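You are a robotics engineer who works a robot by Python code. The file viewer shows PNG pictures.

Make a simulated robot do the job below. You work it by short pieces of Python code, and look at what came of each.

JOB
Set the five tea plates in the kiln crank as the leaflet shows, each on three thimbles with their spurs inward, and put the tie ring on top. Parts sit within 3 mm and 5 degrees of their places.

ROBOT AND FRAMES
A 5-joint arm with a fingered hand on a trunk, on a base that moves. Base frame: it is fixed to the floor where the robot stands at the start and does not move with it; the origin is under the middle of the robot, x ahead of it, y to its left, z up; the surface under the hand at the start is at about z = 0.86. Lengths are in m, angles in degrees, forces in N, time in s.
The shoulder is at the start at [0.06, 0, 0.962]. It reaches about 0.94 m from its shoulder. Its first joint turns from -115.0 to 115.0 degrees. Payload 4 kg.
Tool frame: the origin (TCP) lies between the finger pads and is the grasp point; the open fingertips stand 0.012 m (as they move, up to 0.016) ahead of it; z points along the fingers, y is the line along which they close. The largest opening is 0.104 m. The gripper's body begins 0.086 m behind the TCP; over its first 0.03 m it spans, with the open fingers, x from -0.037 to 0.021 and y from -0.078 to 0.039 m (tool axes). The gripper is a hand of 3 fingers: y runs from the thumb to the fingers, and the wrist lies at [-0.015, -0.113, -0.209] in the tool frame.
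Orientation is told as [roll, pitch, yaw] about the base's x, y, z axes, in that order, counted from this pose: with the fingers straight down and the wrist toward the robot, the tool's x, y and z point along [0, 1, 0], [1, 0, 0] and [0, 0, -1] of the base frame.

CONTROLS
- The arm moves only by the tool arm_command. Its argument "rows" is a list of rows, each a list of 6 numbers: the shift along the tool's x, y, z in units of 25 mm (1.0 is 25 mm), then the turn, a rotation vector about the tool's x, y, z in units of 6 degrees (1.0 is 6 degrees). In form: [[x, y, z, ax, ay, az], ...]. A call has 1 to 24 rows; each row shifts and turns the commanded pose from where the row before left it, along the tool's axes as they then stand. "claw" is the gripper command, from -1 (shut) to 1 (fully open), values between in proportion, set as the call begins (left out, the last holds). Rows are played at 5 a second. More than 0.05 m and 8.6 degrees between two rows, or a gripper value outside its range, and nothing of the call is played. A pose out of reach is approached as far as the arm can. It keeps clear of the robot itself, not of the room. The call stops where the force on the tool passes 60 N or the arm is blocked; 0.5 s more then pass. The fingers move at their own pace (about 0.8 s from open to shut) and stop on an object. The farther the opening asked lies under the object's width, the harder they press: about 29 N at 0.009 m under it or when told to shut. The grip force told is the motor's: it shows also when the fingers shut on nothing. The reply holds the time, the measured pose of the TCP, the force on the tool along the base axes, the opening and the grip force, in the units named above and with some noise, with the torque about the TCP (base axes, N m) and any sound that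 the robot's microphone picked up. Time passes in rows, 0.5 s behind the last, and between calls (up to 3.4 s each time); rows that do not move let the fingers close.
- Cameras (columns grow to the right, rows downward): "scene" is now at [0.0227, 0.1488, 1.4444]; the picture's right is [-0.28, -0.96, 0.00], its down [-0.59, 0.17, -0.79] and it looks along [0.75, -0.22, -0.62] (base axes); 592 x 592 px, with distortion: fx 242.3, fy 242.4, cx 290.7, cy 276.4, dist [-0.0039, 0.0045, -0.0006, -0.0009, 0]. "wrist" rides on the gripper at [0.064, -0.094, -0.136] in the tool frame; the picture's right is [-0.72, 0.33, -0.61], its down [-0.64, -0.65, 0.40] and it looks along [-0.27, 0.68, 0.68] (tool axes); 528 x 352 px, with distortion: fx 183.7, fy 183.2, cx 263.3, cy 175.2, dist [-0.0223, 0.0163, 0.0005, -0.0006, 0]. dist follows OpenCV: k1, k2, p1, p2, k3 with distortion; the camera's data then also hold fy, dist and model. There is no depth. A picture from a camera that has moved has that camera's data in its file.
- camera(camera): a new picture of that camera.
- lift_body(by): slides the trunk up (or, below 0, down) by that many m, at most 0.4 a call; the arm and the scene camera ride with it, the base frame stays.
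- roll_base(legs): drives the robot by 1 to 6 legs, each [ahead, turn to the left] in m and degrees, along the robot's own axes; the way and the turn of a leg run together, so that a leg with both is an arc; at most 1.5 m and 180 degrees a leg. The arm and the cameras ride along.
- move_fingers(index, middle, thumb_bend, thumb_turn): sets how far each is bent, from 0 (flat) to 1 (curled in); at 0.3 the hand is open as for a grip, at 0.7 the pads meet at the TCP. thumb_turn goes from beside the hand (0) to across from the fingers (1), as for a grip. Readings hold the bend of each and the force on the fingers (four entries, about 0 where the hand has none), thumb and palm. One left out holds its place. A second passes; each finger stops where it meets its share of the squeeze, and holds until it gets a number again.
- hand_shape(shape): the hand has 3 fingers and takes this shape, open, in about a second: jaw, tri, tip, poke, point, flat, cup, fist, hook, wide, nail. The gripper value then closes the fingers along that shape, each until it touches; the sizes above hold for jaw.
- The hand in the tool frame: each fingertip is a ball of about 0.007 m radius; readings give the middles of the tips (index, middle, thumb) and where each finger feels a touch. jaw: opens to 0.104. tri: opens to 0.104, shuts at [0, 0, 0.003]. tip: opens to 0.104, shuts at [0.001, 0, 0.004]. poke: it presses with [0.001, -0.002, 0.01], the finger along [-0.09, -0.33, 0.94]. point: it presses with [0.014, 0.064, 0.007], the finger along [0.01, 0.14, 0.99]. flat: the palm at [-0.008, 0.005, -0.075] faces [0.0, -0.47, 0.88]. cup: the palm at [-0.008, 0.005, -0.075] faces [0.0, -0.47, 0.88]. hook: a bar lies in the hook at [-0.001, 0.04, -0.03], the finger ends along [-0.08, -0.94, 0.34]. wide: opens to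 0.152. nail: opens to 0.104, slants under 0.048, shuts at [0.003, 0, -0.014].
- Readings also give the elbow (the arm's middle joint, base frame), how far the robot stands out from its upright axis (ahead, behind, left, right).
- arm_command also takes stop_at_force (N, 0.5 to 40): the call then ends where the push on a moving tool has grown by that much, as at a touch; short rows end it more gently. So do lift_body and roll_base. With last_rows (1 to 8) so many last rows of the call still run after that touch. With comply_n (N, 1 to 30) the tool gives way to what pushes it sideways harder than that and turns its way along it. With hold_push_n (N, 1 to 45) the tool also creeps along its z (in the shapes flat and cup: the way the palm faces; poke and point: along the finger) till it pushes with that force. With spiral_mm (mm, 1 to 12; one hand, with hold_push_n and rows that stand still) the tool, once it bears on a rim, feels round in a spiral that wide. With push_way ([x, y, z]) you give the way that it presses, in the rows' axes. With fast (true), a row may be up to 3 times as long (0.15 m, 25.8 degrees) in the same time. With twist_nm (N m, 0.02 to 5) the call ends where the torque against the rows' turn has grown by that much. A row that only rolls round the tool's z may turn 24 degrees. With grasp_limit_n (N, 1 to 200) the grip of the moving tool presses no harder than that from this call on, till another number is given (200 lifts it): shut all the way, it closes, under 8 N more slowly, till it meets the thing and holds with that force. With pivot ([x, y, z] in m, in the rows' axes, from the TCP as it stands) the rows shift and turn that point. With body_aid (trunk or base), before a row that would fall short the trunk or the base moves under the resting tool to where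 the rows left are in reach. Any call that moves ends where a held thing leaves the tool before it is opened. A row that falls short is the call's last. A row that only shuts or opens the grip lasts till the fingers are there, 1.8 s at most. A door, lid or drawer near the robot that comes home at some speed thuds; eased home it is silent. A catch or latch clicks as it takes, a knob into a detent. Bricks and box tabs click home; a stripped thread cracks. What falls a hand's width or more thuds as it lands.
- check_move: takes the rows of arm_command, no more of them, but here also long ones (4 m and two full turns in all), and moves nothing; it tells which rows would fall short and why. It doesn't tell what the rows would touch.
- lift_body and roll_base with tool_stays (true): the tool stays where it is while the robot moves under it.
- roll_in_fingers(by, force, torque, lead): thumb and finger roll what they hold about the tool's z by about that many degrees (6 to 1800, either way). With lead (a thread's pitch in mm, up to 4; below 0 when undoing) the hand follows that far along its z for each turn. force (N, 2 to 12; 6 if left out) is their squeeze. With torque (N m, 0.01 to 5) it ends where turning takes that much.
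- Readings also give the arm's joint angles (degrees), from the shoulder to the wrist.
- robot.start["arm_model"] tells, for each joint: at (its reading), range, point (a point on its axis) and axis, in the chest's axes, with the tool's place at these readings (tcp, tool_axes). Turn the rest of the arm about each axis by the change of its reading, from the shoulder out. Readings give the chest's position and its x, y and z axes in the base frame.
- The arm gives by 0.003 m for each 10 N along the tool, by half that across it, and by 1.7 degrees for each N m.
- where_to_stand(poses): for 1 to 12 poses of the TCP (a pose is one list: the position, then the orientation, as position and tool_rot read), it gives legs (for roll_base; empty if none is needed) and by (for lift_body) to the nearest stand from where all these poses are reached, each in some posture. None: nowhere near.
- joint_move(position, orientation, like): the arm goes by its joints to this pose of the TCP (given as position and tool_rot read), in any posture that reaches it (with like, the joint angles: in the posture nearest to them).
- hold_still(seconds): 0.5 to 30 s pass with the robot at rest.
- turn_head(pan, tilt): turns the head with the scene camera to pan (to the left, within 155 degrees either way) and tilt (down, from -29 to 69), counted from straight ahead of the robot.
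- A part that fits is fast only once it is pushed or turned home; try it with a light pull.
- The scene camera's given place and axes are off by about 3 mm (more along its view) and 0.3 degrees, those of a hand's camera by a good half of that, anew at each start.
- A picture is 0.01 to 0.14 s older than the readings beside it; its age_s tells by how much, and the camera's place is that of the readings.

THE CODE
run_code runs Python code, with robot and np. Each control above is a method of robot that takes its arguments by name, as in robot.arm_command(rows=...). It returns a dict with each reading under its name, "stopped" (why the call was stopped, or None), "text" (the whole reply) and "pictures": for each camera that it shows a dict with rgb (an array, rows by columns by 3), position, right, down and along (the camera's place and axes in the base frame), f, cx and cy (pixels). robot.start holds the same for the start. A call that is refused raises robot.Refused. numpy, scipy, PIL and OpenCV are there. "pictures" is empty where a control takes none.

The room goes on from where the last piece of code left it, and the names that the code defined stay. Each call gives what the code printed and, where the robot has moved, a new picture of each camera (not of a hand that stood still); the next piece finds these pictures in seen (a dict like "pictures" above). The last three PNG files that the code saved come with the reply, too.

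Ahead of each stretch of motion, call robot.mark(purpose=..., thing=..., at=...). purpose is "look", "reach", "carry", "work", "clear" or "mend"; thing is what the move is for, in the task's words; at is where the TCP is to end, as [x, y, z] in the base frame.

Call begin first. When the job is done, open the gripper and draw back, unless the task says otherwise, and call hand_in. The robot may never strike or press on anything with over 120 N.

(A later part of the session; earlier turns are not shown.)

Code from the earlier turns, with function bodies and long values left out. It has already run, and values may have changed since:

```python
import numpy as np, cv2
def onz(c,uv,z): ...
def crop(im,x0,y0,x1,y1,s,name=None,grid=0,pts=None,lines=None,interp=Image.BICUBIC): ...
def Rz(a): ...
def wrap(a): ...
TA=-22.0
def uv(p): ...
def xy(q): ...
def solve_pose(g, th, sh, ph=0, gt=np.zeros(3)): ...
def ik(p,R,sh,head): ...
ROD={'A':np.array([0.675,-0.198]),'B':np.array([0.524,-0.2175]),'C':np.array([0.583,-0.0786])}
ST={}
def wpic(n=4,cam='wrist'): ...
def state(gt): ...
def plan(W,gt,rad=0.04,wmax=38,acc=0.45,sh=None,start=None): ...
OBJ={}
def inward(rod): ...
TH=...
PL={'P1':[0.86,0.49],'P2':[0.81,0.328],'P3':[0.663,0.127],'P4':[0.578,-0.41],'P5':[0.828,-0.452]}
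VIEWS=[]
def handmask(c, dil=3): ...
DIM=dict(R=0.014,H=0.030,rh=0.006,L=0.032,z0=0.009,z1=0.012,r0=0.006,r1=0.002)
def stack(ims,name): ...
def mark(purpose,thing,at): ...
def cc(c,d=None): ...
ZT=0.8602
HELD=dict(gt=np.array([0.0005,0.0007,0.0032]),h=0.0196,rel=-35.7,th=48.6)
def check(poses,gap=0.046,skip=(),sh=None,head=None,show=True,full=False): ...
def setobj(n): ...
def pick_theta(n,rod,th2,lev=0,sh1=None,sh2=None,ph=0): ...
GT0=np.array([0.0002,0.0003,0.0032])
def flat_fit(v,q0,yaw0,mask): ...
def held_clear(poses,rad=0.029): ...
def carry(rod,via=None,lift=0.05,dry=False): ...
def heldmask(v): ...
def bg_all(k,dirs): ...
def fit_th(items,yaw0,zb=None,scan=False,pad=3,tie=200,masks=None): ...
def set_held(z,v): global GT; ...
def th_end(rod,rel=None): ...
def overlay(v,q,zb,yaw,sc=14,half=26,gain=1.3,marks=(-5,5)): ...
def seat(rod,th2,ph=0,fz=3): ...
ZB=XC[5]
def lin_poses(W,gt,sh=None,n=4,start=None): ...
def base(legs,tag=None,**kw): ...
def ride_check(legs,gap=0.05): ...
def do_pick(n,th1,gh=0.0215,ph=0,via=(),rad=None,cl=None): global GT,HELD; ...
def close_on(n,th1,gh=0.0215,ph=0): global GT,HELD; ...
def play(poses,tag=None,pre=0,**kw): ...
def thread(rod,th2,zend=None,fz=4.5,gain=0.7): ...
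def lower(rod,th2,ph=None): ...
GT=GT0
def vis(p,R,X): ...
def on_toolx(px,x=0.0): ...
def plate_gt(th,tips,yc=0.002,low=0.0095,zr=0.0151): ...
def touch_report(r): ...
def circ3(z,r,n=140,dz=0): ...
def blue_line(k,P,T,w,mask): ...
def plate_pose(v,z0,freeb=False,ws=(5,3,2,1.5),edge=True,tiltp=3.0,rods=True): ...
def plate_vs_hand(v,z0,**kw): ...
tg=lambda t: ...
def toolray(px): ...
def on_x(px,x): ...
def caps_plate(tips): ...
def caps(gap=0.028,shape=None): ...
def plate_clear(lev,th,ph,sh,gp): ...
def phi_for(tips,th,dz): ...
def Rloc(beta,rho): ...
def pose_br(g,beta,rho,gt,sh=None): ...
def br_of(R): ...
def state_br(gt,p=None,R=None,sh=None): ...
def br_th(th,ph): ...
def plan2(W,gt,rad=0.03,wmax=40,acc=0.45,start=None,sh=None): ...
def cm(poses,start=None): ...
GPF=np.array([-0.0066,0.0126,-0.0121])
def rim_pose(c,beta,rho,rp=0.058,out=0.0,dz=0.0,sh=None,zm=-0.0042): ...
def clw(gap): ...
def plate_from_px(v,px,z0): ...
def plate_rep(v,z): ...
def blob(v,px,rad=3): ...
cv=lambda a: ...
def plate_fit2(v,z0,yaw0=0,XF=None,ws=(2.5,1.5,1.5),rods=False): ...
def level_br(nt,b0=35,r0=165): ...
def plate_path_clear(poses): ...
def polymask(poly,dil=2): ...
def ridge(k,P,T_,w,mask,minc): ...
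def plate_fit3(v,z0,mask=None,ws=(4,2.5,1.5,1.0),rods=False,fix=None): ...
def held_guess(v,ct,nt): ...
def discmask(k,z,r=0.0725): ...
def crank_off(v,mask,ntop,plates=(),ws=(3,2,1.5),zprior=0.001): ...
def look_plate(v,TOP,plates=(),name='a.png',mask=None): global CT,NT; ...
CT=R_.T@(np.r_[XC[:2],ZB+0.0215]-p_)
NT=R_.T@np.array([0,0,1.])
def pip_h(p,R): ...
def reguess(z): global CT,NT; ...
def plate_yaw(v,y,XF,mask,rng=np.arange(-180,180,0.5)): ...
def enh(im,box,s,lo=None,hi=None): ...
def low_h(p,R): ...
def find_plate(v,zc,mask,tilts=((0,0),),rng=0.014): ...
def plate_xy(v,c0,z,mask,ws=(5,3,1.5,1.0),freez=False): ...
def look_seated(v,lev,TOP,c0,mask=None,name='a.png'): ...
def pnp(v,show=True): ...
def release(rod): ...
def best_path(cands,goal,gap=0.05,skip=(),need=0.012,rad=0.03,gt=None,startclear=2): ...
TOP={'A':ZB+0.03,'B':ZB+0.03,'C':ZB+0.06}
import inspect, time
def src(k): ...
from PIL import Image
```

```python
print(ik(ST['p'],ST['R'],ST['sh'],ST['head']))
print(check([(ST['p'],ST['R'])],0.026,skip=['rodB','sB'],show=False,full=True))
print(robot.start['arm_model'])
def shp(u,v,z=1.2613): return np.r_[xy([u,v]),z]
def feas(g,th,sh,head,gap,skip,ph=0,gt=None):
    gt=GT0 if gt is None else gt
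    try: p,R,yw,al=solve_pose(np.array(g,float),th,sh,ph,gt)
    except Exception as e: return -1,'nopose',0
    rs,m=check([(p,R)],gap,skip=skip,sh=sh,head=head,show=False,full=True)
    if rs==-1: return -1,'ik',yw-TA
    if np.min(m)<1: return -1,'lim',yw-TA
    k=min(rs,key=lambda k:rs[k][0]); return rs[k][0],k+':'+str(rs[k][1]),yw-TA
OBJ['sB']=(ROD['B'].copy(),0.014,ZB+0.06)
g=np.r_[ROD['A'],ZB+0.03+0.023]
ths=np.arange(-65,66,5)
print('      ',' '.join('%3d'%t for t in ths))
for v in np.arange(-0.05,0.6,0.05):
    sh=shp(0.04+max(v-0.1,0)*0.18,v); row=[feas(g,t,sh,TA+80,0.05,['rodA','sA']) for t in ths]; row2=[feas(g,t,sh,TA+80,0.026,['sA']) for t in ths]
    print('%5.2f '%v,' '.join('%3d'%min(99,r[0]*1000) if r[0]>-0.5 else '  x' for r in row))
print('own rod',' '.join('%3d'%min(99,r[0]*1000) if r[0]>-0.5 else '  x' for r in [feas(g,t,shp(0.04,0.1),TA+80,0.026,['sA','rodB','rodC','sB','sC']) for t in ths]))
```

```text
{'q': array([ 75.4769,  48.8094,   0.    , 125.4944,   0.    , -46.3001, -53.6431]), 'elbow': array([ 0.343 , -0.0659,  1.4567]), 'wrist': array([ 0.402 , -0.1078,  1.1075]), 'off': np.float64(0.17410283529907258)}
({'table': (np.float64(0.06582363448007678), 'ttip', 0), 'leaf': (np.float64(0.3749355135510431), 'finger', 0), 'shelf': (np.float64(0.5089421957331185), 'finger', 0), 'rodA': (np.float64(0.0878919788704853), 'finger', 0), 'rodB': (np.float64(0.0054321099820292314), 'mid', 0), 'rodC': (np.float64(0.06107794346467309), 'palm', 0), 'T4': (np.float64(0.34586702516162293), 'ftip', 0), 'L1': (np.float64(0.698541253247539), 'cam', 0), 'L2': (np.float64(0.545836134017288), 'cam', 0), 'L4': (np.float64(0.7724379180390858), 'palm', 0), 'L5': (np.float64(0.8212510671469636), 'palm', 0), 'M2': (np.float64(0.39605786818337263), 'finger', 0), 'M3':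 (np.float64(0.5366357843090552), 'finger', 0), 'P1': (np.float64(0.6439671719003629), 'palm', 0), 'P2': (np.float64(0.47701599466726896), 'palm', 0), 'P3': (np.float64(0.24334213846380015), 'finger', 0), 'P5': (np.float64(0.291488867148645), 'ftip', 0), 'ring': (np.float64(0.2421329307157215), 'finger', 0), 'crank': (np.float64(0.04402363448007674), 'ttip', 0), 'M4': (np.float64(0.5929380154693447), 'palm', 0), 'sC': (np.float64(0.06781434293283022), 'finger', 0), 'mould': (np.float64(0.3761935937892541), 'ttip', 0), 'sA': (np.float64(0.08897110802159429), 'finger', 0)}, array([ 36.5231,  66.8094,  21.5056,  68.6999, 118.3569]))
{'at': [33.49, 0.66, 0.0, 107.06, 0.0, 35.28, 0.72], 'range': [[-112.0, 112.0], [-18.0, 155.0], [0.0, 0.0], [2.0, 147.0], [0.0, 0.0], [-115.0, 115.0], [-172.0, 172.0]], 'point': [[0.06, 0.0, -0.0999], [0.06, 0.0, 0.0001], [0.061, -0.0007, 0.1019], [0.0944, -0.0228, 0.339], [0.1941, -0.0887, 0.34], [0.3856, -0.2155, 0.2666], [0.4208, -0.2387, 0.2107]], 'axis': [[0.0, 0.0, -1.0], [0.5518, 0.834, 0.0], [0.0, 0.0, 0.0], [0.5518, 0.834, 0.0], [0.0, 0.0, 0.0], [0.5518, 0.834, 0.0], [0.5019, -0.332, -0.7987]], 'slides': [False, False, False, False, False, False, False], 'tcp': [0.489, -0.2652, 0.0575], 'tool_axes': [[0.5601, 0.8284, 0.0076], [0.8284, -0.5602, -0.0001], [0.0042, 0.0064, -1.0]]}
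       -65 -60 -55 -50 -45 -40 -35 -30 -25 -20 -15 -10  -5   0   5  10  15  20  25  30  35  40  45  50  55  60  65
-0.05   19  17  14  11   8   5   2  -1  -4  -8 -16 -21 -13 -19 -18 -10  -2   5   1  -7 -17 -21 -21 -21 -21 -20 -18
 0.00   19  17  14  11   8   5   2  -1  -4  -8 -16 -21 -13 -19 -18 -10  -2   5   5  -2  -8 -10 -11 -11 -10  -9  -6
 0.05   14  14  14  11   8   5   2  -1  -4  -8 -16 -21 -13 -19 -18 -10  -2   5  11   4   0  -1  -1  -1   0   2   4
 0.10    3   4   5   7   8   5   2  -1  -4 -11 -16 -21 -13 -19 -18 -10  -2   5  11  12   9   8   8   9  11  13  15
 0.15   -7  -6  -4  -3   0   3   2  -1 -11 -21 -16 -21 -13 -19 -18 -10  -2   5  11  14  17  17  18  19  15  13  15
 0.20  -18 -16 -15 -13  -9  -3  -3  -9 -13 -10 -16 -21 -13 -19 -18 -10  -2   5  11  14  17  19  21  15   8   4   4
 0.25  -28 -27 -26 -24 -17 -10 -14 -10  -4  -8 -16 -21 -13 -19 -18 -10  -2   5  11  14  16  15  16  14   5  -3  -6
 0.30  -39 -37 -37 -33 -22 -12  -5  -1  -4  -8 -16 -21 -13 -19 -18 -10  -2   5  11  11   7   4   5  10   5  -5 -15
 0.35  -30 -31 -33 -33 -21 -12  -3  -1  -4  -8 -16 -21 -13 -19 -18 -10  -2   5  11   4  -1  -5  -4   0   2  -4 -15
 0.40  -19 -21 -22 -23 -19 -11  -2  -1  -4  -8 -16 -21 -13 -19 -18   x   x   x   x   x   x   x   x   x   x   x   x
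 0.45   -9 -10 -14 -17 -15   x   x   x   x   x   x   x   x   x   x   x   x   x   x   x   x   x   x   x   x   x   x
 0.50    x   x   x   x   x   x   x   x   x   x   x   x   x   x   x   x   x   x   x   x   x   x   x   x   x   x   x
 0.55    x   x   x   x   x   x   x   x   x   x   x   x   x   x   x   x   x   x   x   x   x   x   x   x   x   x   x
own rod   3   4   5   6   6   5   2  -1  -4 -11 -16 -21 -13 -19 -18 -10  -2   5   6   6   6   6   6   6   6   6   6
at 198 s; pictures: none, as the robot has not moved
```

```python
CG=np.array([-0.0105,-0.0018,0.0493])
for zs in (1.2613,1.31,1.36):
  for d in (0.40,0.43,0.46,0.49,0.52):
    a=20; sh=shp(0.461-d*np.cos(np.radians(a)),0.33-d*np.sin(np.radians(a)),zs)
    out=[]
    for c,be,ro in ((np.r_[xy([0.461,0.33]),ZT+0.015],30,170),(np.r_[xy([0.461,0.33]),ZT+0.015],30,170),(np.r_[xy([0.461,0.33]),1.105],38,160)):
        if len(out)==1: c=c-0.04*np.r_[Rz(TA+a)[:2,0],0]
        p,R,az=pose_br(c,be,ro,CG,sh); k=ik(p,R,sh,TA+80); out.append(None if k is None else k['q'][[1,3,5,6]].round(0).tolist())
    print(zs,d,out)
print([ (i,v.get('tag')) for i,v in enumerate(VIEWS)][-60:])
```

```text
1.2613 0.4 [[55.0, 146.0, -51.0, 170.0], [59.0, 151.0, -60.0, 170.0], [-2.0, 162.0, -18.0, 160.0]]
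1.2613 0.43 [[54.0, 142.0, -46.0, 170.0], [56.0, 147.0, -53.0, 170.0], [2.0, 157.0, -17.0, 160.0]]
1.2613 0.46 [[53.0, 137.0, -41.0, 170.0], [54.0, 143.0, -48.0, 170.0], [6.0, 152.0, -16.0, 160.0]]
1.2613 0.49 [[53.0, 133.0, -36.0, 170.0], [53.0, 139.0, -42.0, 170.0], [9.0, 147.0, -14.0, 160.0]]
1.2613 0.52 [[53.0, 128.0, -31.0, 170.0], [53.0, 134.0, -37.0, 170.0], [13.0, 141.0, -12.0, 160.0]]
1.31 0.4 [[66.0, 140.0, -55.0, 170.0], [69.0, 144.0, -64.0, 170.0], [13.0, 162.0, -33.0, 160.0]]
1.31 0.43 [[64.0, 136.0, -50.0, 170.0], [66.0, 141.0, -57.0, 170.0], [15.0, 157.0, -30.0, 160.0]]
1.31 0.46 [[63.0, 132.0, -45.0, 170.0], [64.0, 137.0, -52.0, 170.0], [17.0, 152.0, -27.0, 160.0]]
1.31 0.49 [[62.0, 127.0, -40.0, 170.0], [63.0, 133.0, -46.0, 170.0], [20.0, 146.0, -24.0, 160.0]]
1.31 0.52 [[62.0, 123.0, -35.0, 170.0], [62.0, 129.0, -41.0, 170.0], [22.0, 141.0, -21.0, 160.0]]
1.36 0.4 [[75.0, 132.0, -58.0, 170.0], [79.0, 137.0, -65.0, 170.0], [29.0, 160.0, -47.0, 160.0]]
1.36 0.43 [[73.0, 129.0, -52.0, 170.0], [76.0, 134.0, -60.0, 170.0], [29.0, 155.0, -42.0, 160.0]]
1.36 0.46 [[72.0, 125.0, -47.0, 170.0], [74.0, 130.0, -54.0, 170.0], [30.0, 150.0, -38.0, 160.0]]
1.36 0.49 [[71.0, 121.0, -42.0, 170.0], [72.0, 126.0, -49.0, 170.0], [31.0, 145.0, -34.0, 160.0]]
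1.36 0.52 [[71.0, 116.0, -37.0, 170.0], [71.0, 122.0, -44.0, 170.0], [32.0, 139.0, -30.0, 160.0]]
[(24, 'pivB'), (25, 'seatB'), (26, 'relB0'), (27, 'preP4'), (28, 'hovP4'), (29, 'atP4'), (30, 'gripP4'), (31, 'atP4b'), (32, 'gripP4b'), (33, 'liftP4'), (34, 'rock'), (35, 'thumbopen'), (36, 'atP4c'), (37, 'P4c3a'), (38, 'P4c3b'), (39, 'P4c3c'), (40, 'P4l3'), (41, 'P4l3'), (42, 'P4edge'), (43, 'P4free'), (44, 'lifted'), (45, 'P4rim'), (46, 'P4pinch'), (47, 'P4up'), (48, 'P4hold'), (49, 'P4down'), (50, 'P4open'), (51, 'th85'), (52, 'P4g2a'), (53, 'P4g2b'), (54, 'P4g2c'), (55, 'P4g2d'), (56, 'P4over'), (57, 'P4low'), (58, 'P4seat'), (59, 'P4rel'), (60, 'P4pitch'), (61, 'P4lat'), (62, 'P4lat2'), (63, 'P4lat3'), (64, 'P4lat4'), (65, 'P4ext'), (66, 'P4lat5'), (67, 'nudge0'), (68, 'nudge1'), (69, 'nudge2'), (70, 'hovM1'), (71, 'hovM1'), (72, 'atM1'), (73, 'gripM1'), (74, 'overC'), (75, 'pivC'), (76, 'seatC'), (77, 'relC1'), (78, 'hovL3'), (79, 'atL3'), (80, 'gripL3'), (81, 'overB'), (82, 'pivB'), (83, 'seatB')]
at 198 s; pictures: none, as the robot has not moved
```

```python
OBJ['sB']=(ROD['B'].copy(),0.014,ZB+0.03)
release('B'); TOP['B']=ZB+0.06
s=state(GT0); print(s, uv(s[:2]))
def W_(u,v,z,th,ph=0,vel=0.2): return [*xy([u,v]),z,th,ph,vel]
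cands=[]
for du in (0.03,0.045,0.06):
  for dv in (-0.02,-0.01,0,0.01,0.02,0.03):
    for dz in (0.0,0.01,0.025):
      su=uv(s[:2]); cands.append([W_(su[0]-du,su[1]+dv,s[2]+dz,s[3],0,0.1),W_(0.50,0.05,1.08,-25,0,0.22)])
mv=best_path(cands,[W_(0.55,0.14,1.115,-10,0,0.22)],skip=['sB'],need=0.005)
print(check(mv,0.05)); 
```

```text
gap 0.0502 [0.0, 0.0, 0.0, 0.0, 0.0, 0.1]
[  0.5272  -0.2204   0.934  -39.3508  -0.2126] [ 0.5714 -0.0069]
best 12.6 ('rodB', 'mid') 10 rows [([0.541, 0.023], [0.934, -39.351, 0.0]), ([0.5, 0.05], [1.08, -25.0, 0.0])]
10 rows; joint margins [ 37.  31.   6.  66. 118.] | clear: sB 10(ttip@0) rodB 13(mid@0) rodC 35(palm@2) crank 44(ttip@0) sC 52(finger@1)
(np.float64(0.009771084596144008), np.float64(6.315862784755126))
at 200 s; pictures: scene, wrist
```

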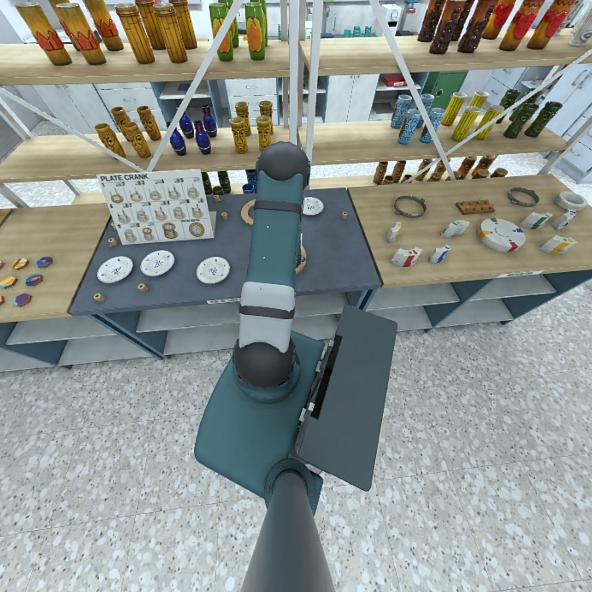

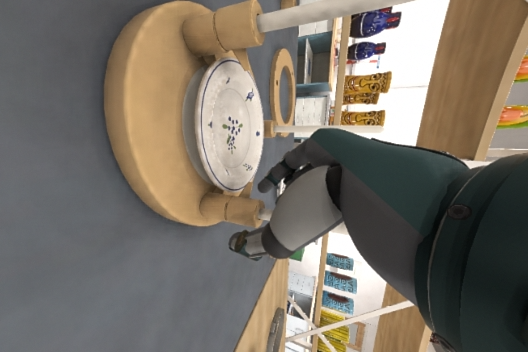

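```python
OBJ['sB']=(ROD['B'].copy(),0.014,ZB+0.06)
mark('clear','thimble',mv[-1][0]); play(mv,'outB1')
v=ST['c']; v['use']=[n for n in('ring','P5') if n in OBJ]; v['mask']=handmask(v,4); M=pnp(v)
stack([overlay(v,ROD[k],ZB+0.03,inward(k),sc=14,half=22) for k in 'BC'],'a.png')
print(ride_check([[0,18],[0.5,0]]))
```

```text
t 202.1 F [-0.7, -0.9, -1.0] gap 0.0502 0.0  
  err mm [-0.9  1.9  0.8] deg [ 0.09 -0.03  0.07]
pnp [-0.  -1.  -0.  -1.1 -0.9  0.1] [(209, 0.18)]
ride: arm (np.float64(0.066), 'rodC', 'ftip') base to uprights 0.021 end uv [0.1257 0.5679] shoulder [0.1373 0.6313] head 80.1 tcp [0.5893 0.7874]
(np.float64(0.066), np.float64(0.021))
at 202 s; pictures: scene, wrist, a.png
```

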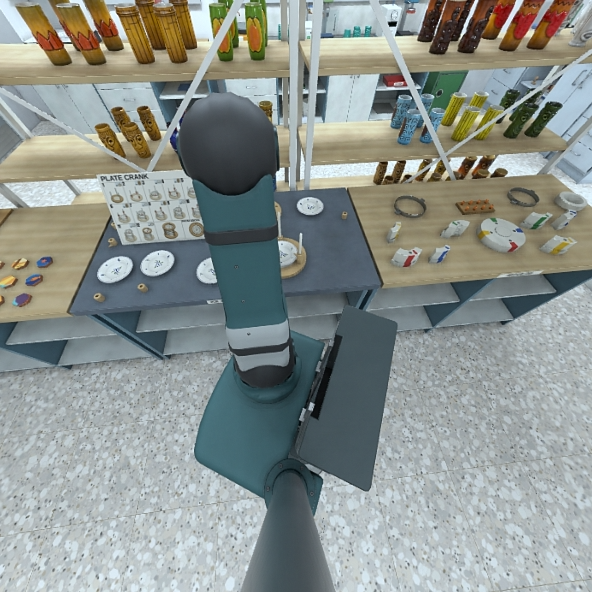

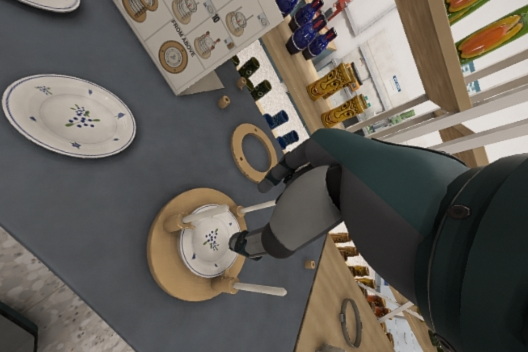

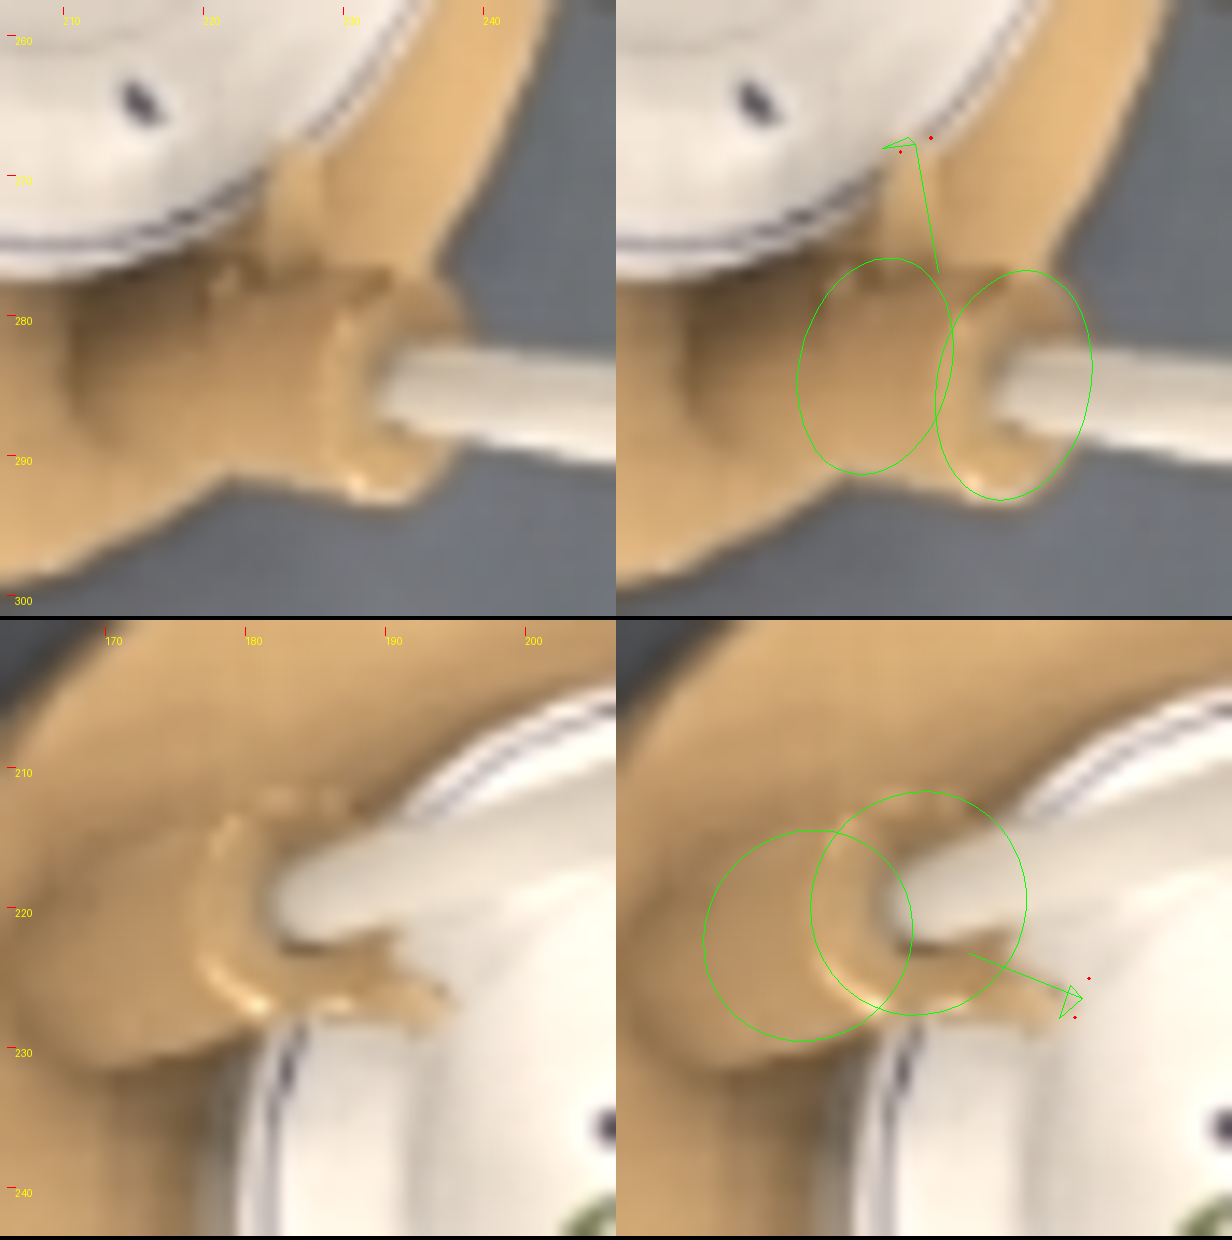

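```python
vL=ST['c']
mark('reach','thimble',np.r_[xy([0.59,0.787]),1.115]); r=base([[0,18],[0.5,0]],'left1')
sc=wpic(3,'scene')
print(sc.keys(), sc['position'])
stack([np.array(crop(np.clip(vL['rgb']*1.3,0,255),150,0,300,130,7)),np.array(crop(sc['rgb'],150,120,420,320,4))],'a.png')
Image.fromarray(np.clip(ST['c']['rgb']*1.2,0,255).astype(np.uint8)).resize((1584,1056),Image.LANCZOS).save('b.png')
```

```text
t 206.1 stop None p [0.8464, 0.5126, 1.1201] [-10.1, -0.1, 9.8] F [0.3, 0.4, -0.3] [0.02, -0.01, 0.03] gap 0.0502 0.1
base [0.3361, 0.483, 58.2] shoulder uv [0.1414 0.6329] 1.26123 head 80.2 q [61.3, 13.3, 0.0, 128.4, 0.0, 0.1, -16.4] {}
dict_keys(['position', 'right', 'down', 'along', 'f', 'cx', 'cy', 'fy', 'dist', 'model', 'age_s', 'rgb']) [0.2268 0.5111 1.7195]
at 206 s; pictures: scene, wrist, a.png, b.png
```

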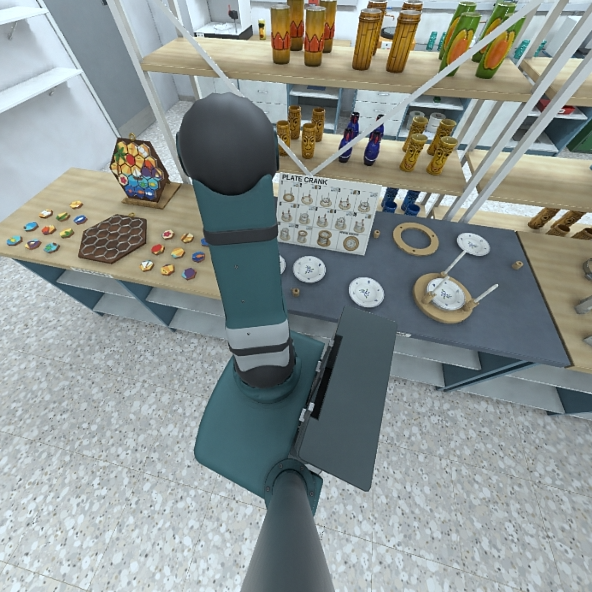

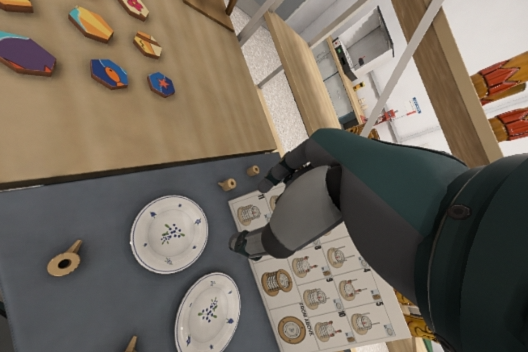

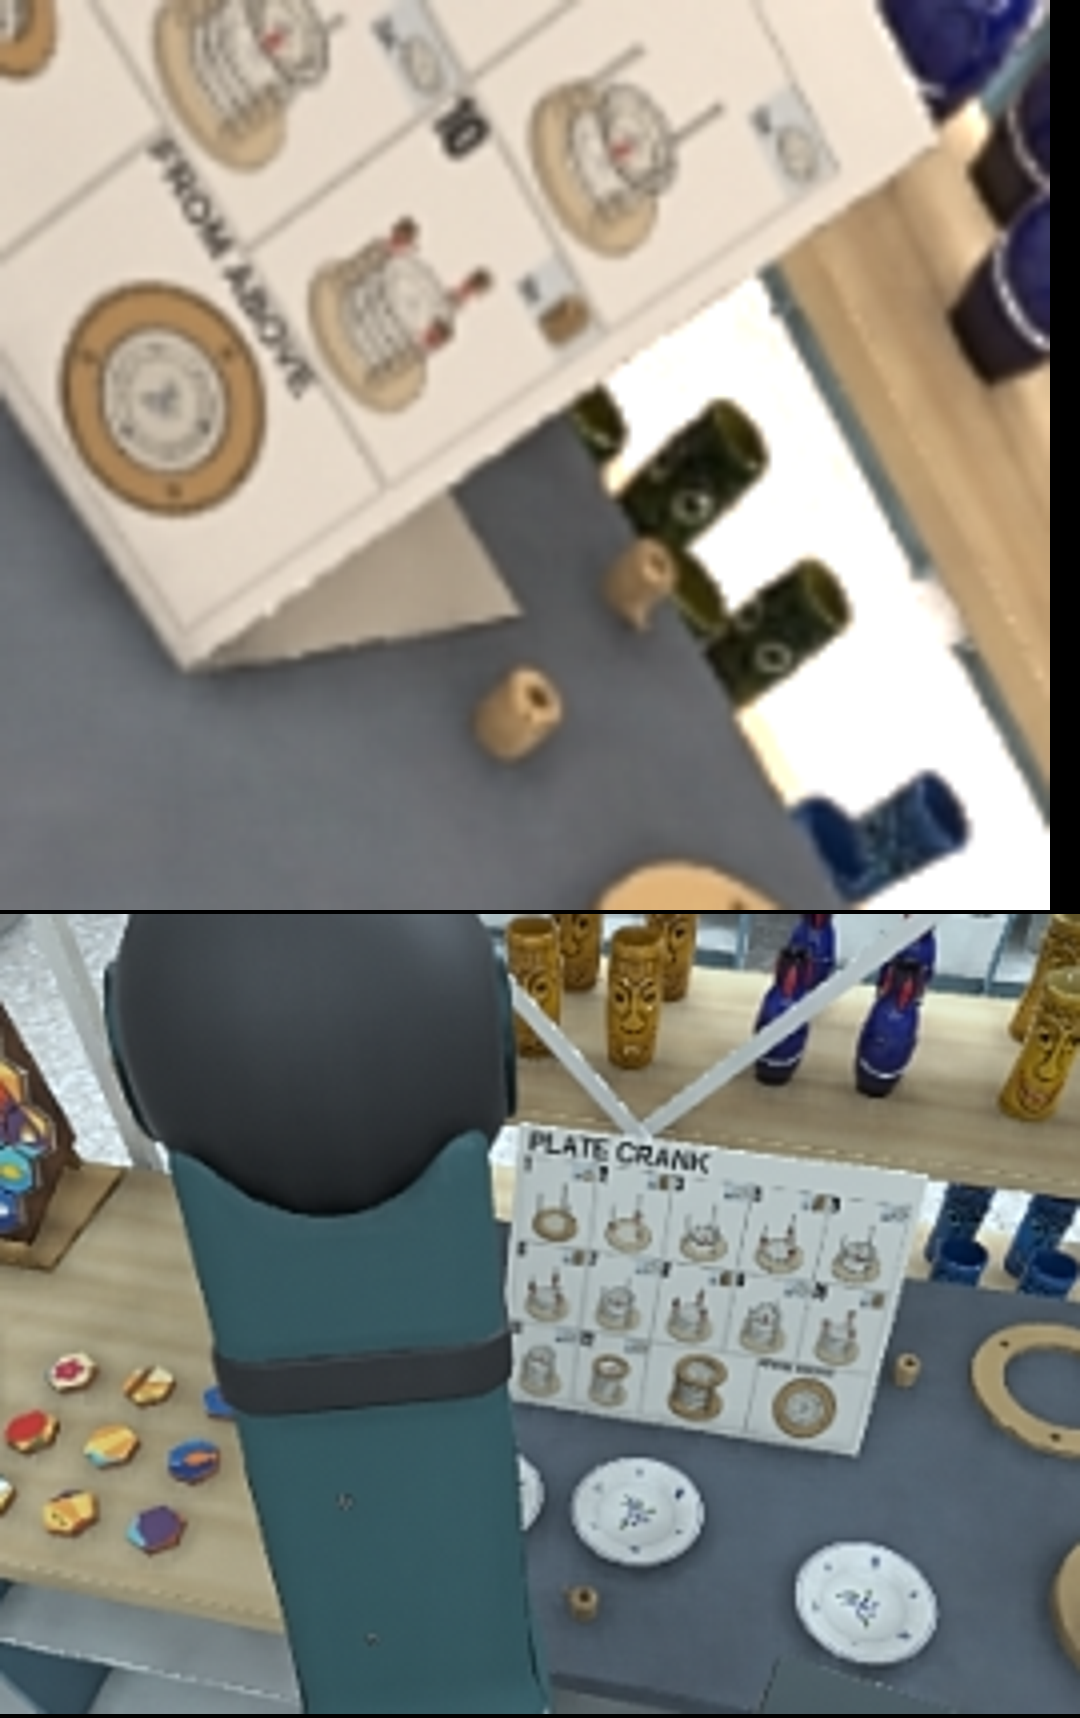

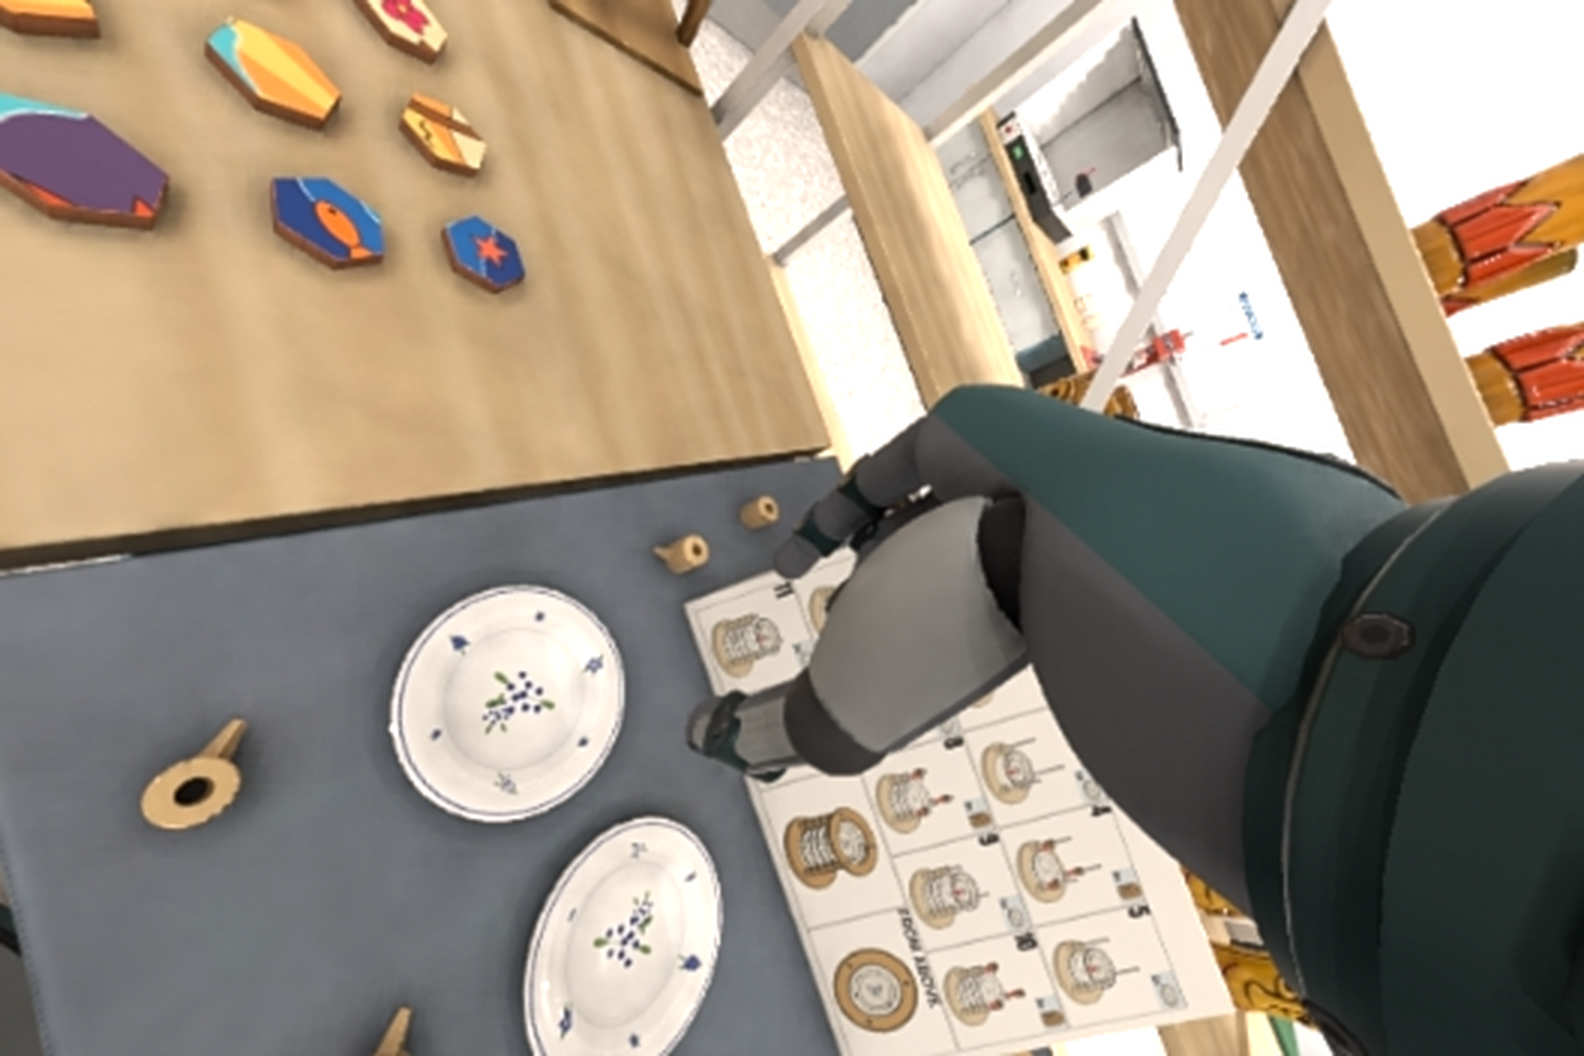

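```python
v=ST['c']; out=[]
for n,px,y0 in (('L1',(64.5,263.5),None),('L4',(232,183.3),135),('L5',(256,170),None)):
    z,sd,rms,pats=fit_th([(v,px)],y0,scan=y0 is None); print(n,'uv',uv(z[1:3]),'yaw table',round(float(wrap(z[0]-TA)),1),sd.round(4),round(rms,1)); out.append(pats[0].show()); globals()['z'+n]=z
stack(out,'a.png')
k=cc(v); print('leaf corner',uv(onz(k,np.array([[228,201.5]]),ZT)))
```

```text
L1 uv [0.4799 0.8008] yaw table 48.4 [0.2192 0.     0.    ] 3.2
L4 uv [0.7802 0.8375] yaw table 157.4 [0.7882 0.0001 0.0001] 3.0
L5 uv [0.8885 0.8568] yaw table -21.7 [2.504  0.0001 0.0001] 1.8
leaf corner [[0.7736 0.7957]]
at 206 s; pictures: a.png
```

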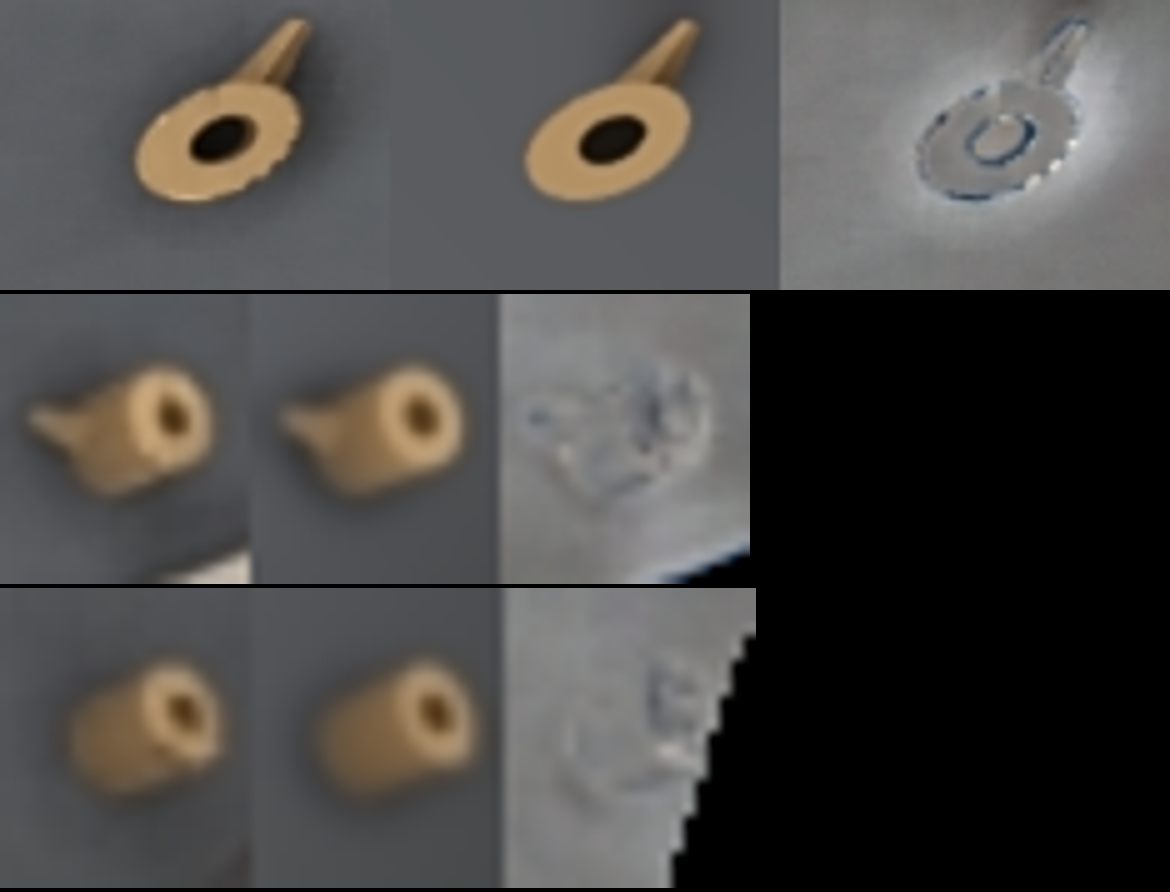

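```python
for n in ('L1','L4','L5'):
    z=globals()['z'+n]; TH[n]=[z[1],z[2],z[0]]; setobj(n)
sh2=shp(0.045,0.075)
th1=pick_theta('L4','A',-48,lev=1,sh2=sh2); print(th1)
g1=np.r_[TH['L4'][:2],ZT+0.0215]
print(feas(g1,th1,ST['sh'],ST['head'],0.05,['L4']))
poses=plan([[*(g1[:2]-0.012*Rz(TA+18)[:2,0]),0.975,th1,0,0.22],[*g1[:2],0.935,th1,0,0.1]],GT0,rad=0.03); print(check(poses,0.05))
```

```text
-5.14600362114432
(np.float64(0.01371713267478436), 'table:ttip', np.float64(23.720879489247768))
9 rows; joint margins [ 49.  33.  20. 113. 156.] | clear: leaf 36(palm@8) L4 39(ftip@8) L5 67(ftip@8) table 67(ttip@8) P1 82(ttip@8)
(np.float64(0.03590759314175243), np.float64(19.59281739046469))
at 206 s; pictures: none, as the robot has not moved
```

```python
mark('reach','thimble',g1); play(poses,'hovL4')
z,sd,rms,pats=fit_th([(ST['c'],TH['L4'][:2])],TH['L4'][2]); print('uv',uv(z[1:3]),'yaw table',wrap(z[0]-TA),sd.round(4),rms)
zL4=z; stack([pats[0].show()],'a.png')
Image.fromarray(np.clip(ST['c']['rgb']*1.2,0,255).astype(np.uint8)).resize((1584,1056),Image.LANCZOS).save('b.png')
```

```text
t 208.3 F [-0.1, -0.1, -0.9] gap 0.0502 0.1  
  err mm [ 0.6  0.4 -0.8] deg [ 0.06  0.04 -0.08]
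uv [0.7808 0.8377] yaw table 157.81357833461453 [0.1588 0.     0.    ] 2.054911482258543
at 208 s; pictures: scene, wrist, a.png, b.png
```

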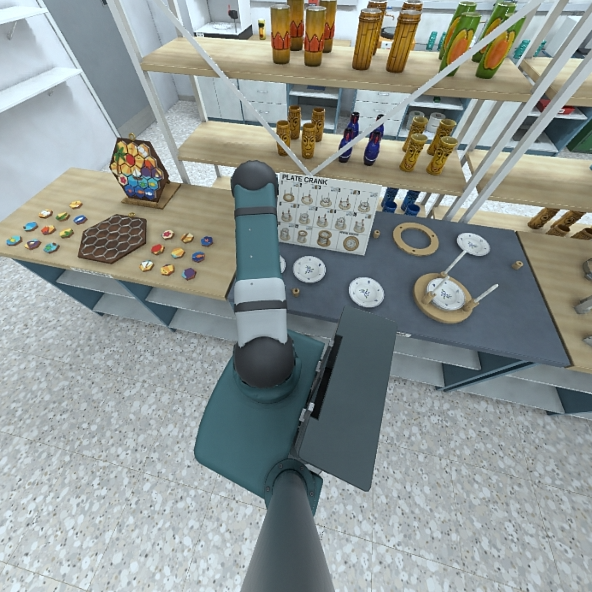

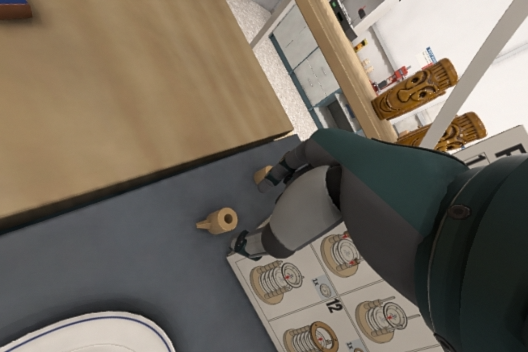

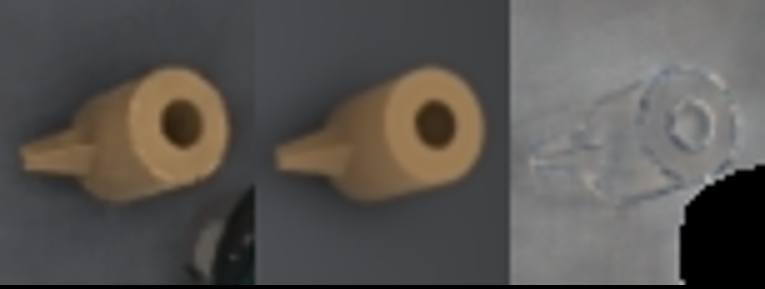

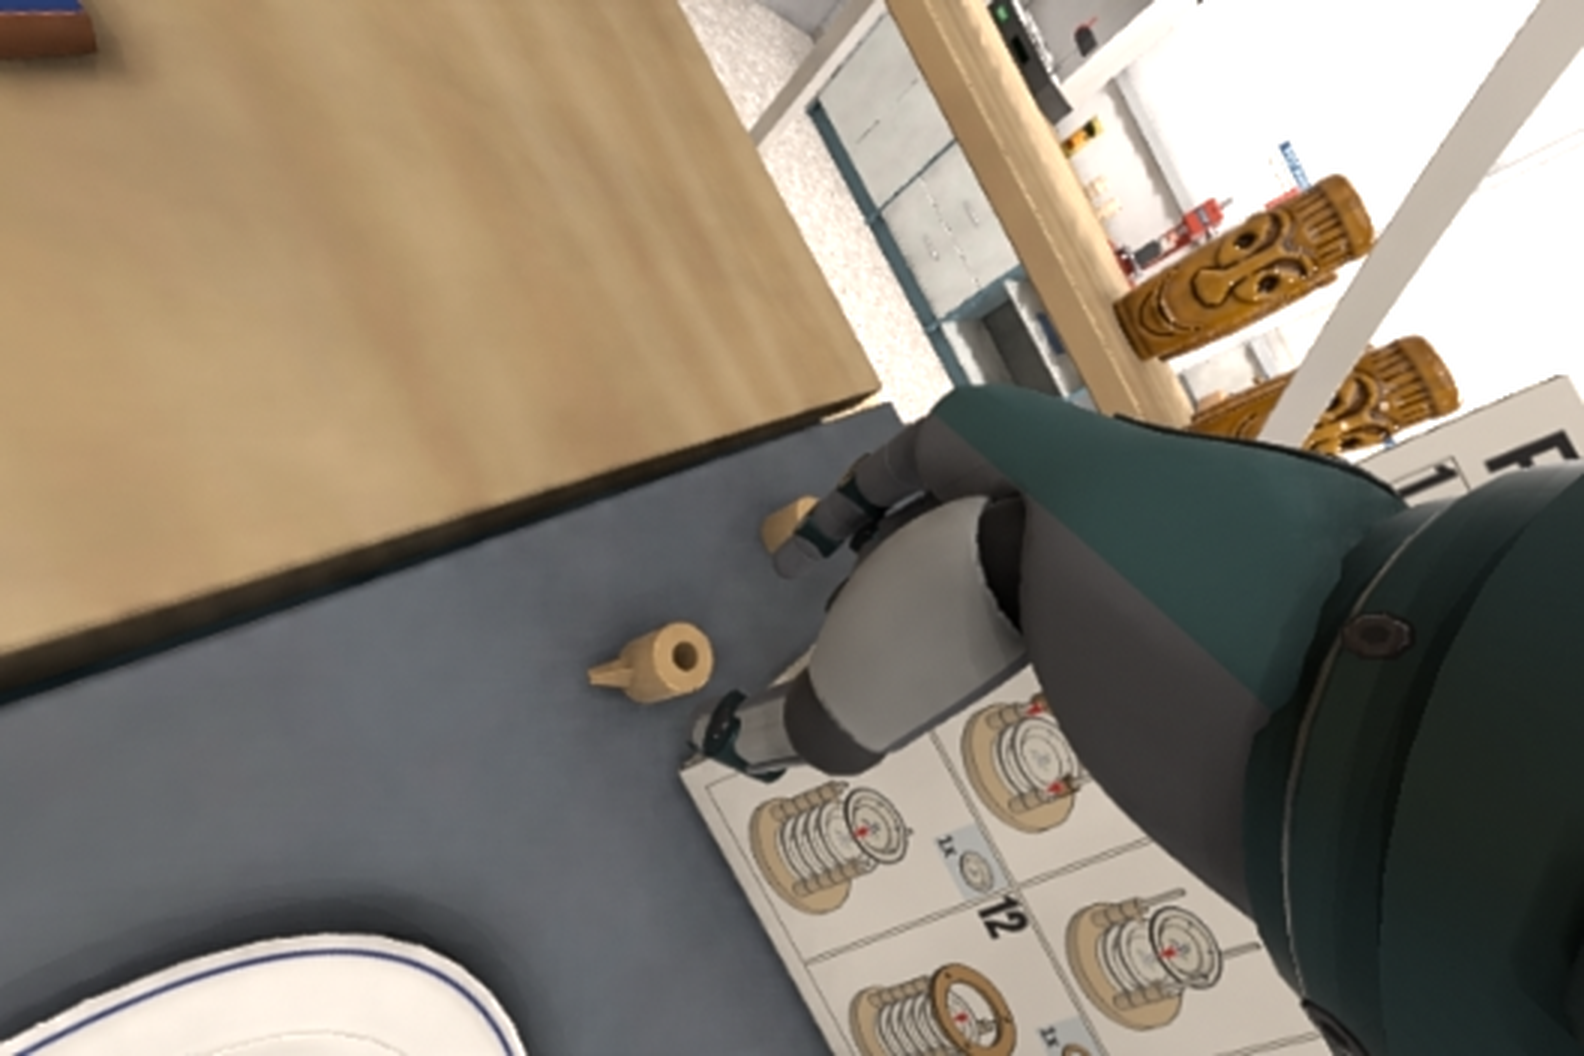

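```python
TH['L4']=[zL4[1],zL4[2],zL4[0]]; setobj('L4'); th1=pick_theta('L4','A',-48,lev=1,sh2=sh2); print(th1)
ok=do_pick('L4',th1); print(ok)
```

```text
-5.4504912143977595
5 rows; joint margins [ 49.  78.  64. 112. 163.] | clear: table 14(ttip@4) leaf 24(palm@4) L5 41(finger@4) P1 56(thumb@4) P2 161(thumb@4)
t 209.7 F [-0.6, 0.4, 0.7] gap 0.0502 0.0  
  err mm [-0.  -0.5  1.1] deg [-0.1   0.11  0.03]
 before [  1.0376   0.4843 135.213 ] 0.2 off along/across mm [-0.   0.5] h 0.0226 rms 2.4
t 211.4 stop None p [1.0366, 0.4841, 0.8866] [-5.6, 0.1, 2.2] F [0.2, 0.7, 0.6] [0.0, -0.01, 0.01] gap 0.0194 3.4
  tips [[0.0002, 0.0161, 0.0045], [-0.01, -0.004, -0.0519], [-0.0005, -0.0204, 0.003]] ff [4.3, 0.0, 0.0, 0.0, 4.3, 0.2]
 after [  1.036    0.4842 136.533 ] 0.2 2.6 {'n': 'L4', 'gt': array([ 0.0006, -0.0014,  0.0032]), 'h': 0.022510140755797936, 'rel': 134.3756517628101, 'th': -5.547641412291161, 'ph': 0, 'rel0': 133.05569095908567}
True
at 211 s; pictures: scene, wrist, b.png
```

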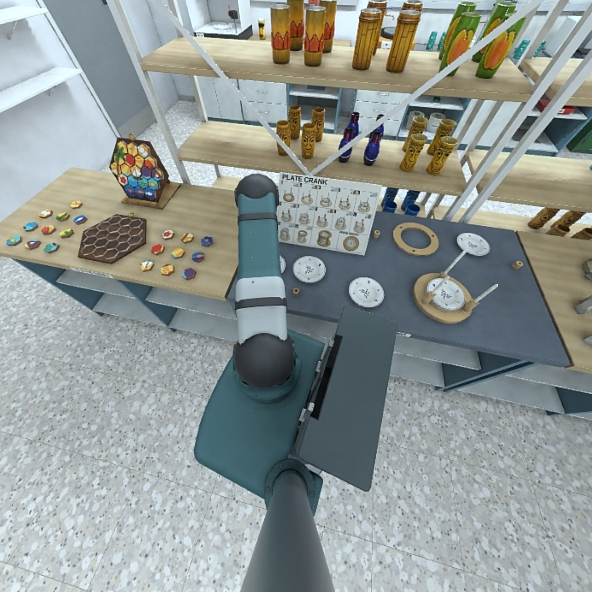

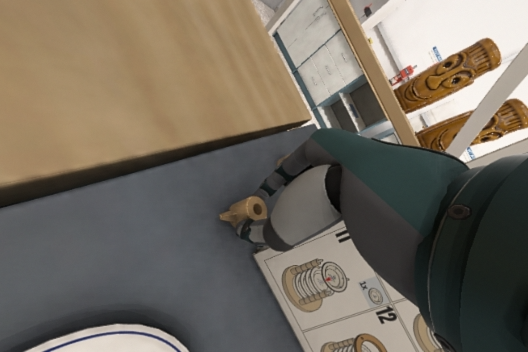

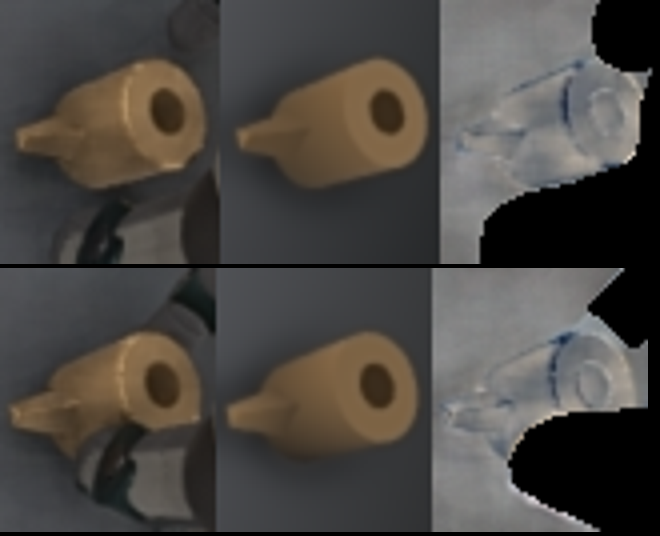

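```python
s=state(GT); th=HELD['th']; su=uv(s[:2])
poses=plan([W_(su[0]-0.004,su[1],s[2]+0.06,th,0,0.15),W_(0.725,0.78,1.05,th,0,0.24),W_(0.725,0.68,1.12,th,0,0.24)],GT,rad=[0.035,0.06,0]); c_=check(poses,0.026); print(held_clear(poses))
assert c_[0]>0.01
mark('carry','thimble',np.r_[ROD['A'],ZB+0.03+HELD['h']+0.003]); play(poses,'upL4')
rc=ride_check([[-0.565,0]],0.026)
if rc[0]>0.03: r=base([[-0.565,0]],'backA1'); print(th_end('A'))
```

```text
10 rows; joint margins [ 35.  45.  41. 105. 163.] | clear: table 22(ftip@0) leaf 25(palm@0) L5 50(finger@0) P1 68(thumb@0) P2 170(thumb@0)
(0.0082, 'leaf', 0)
t 213.9 F [1.0, -0.8, -0.8] gap 0.0192 3.6  
  err mm [-0.4  0.3  0. ] deg [-0.1  -0.1   0.06]
ride: arm (np.float64(0.069), 'rodC', 'ttip') base to uprights 0.021 end uv [0.0345 0.0168] shoulder [0.0455 0.0766] head 80.2 tcp [0.6298 0.1234]
t 216.9 stop None p [0.6339, -0.1141, 1.1235] [-5.5, -0.1, -10.7] F [-1.0, 0.3, -0.2] [-0.02, -0.02, 0.01] gap 0.0196 4.1
base [0.0412, 0.0093, 58.5] shoulder uv [0.0452 0.0799] 1.261972 head 80.5 q [76.4, 27.1, 0.0, 105.8, 0.0, 9.6, -9.2] {}
-47.31112069737962
at 217 s; pictures: scene, wrist
```

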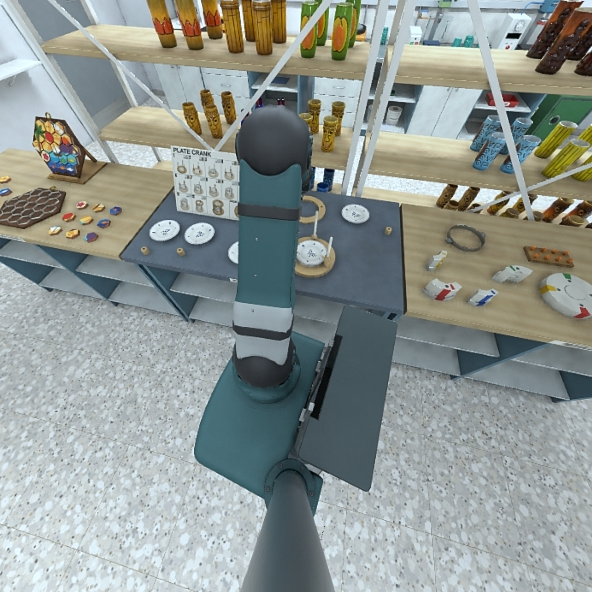

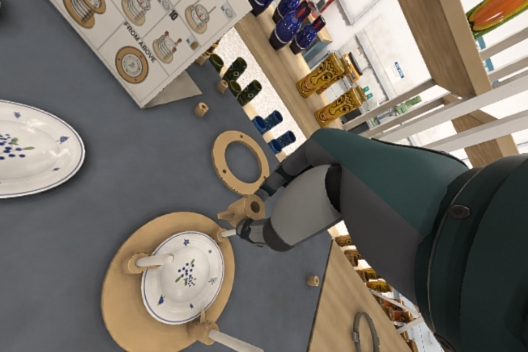

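```python
v=ST['c']; v['use']=['ring']; v['mask']=handmask(v,4)|heldmask(v); M=pnp(v)
z=carry('A',via=[],lift=0)
```

```text
pnp [-0.  -0.  -0.3 -0.3 -0.6 -0.6] [(209, 0.21)]
6 rows; joint margins [ 29.  46.  42. 101. 163.] | clear: rodA 26(ttip@5) rodC 70(ttip@0) rodB 120(thumb@5) sA 167(ttip@5) sC 173(ttip@0)
held (0.0288, 'rodA', 3)
t 218.7 F [0.4, 1.1, 0.0] gap 0.0196 3.9  
  err mm [1.9 3.2 0.1] deg [ 0.04  0.02 -0.06]
pnp [-0.4 -0.  -0.5 -0.7 -0.9  0.1] [(224, 0.22)]
in tool [0.0047 0.0001 0.0053] rel 138.2 +- 0.5 yaw 121.4 tilt [-10.5   2.8] rms 3.46
bottom-rod mm [2.9 2.4] state-rod [1.4 3.2] 1.0861288516587497
at 219 s; pictures: scene, wrist, a.png
```

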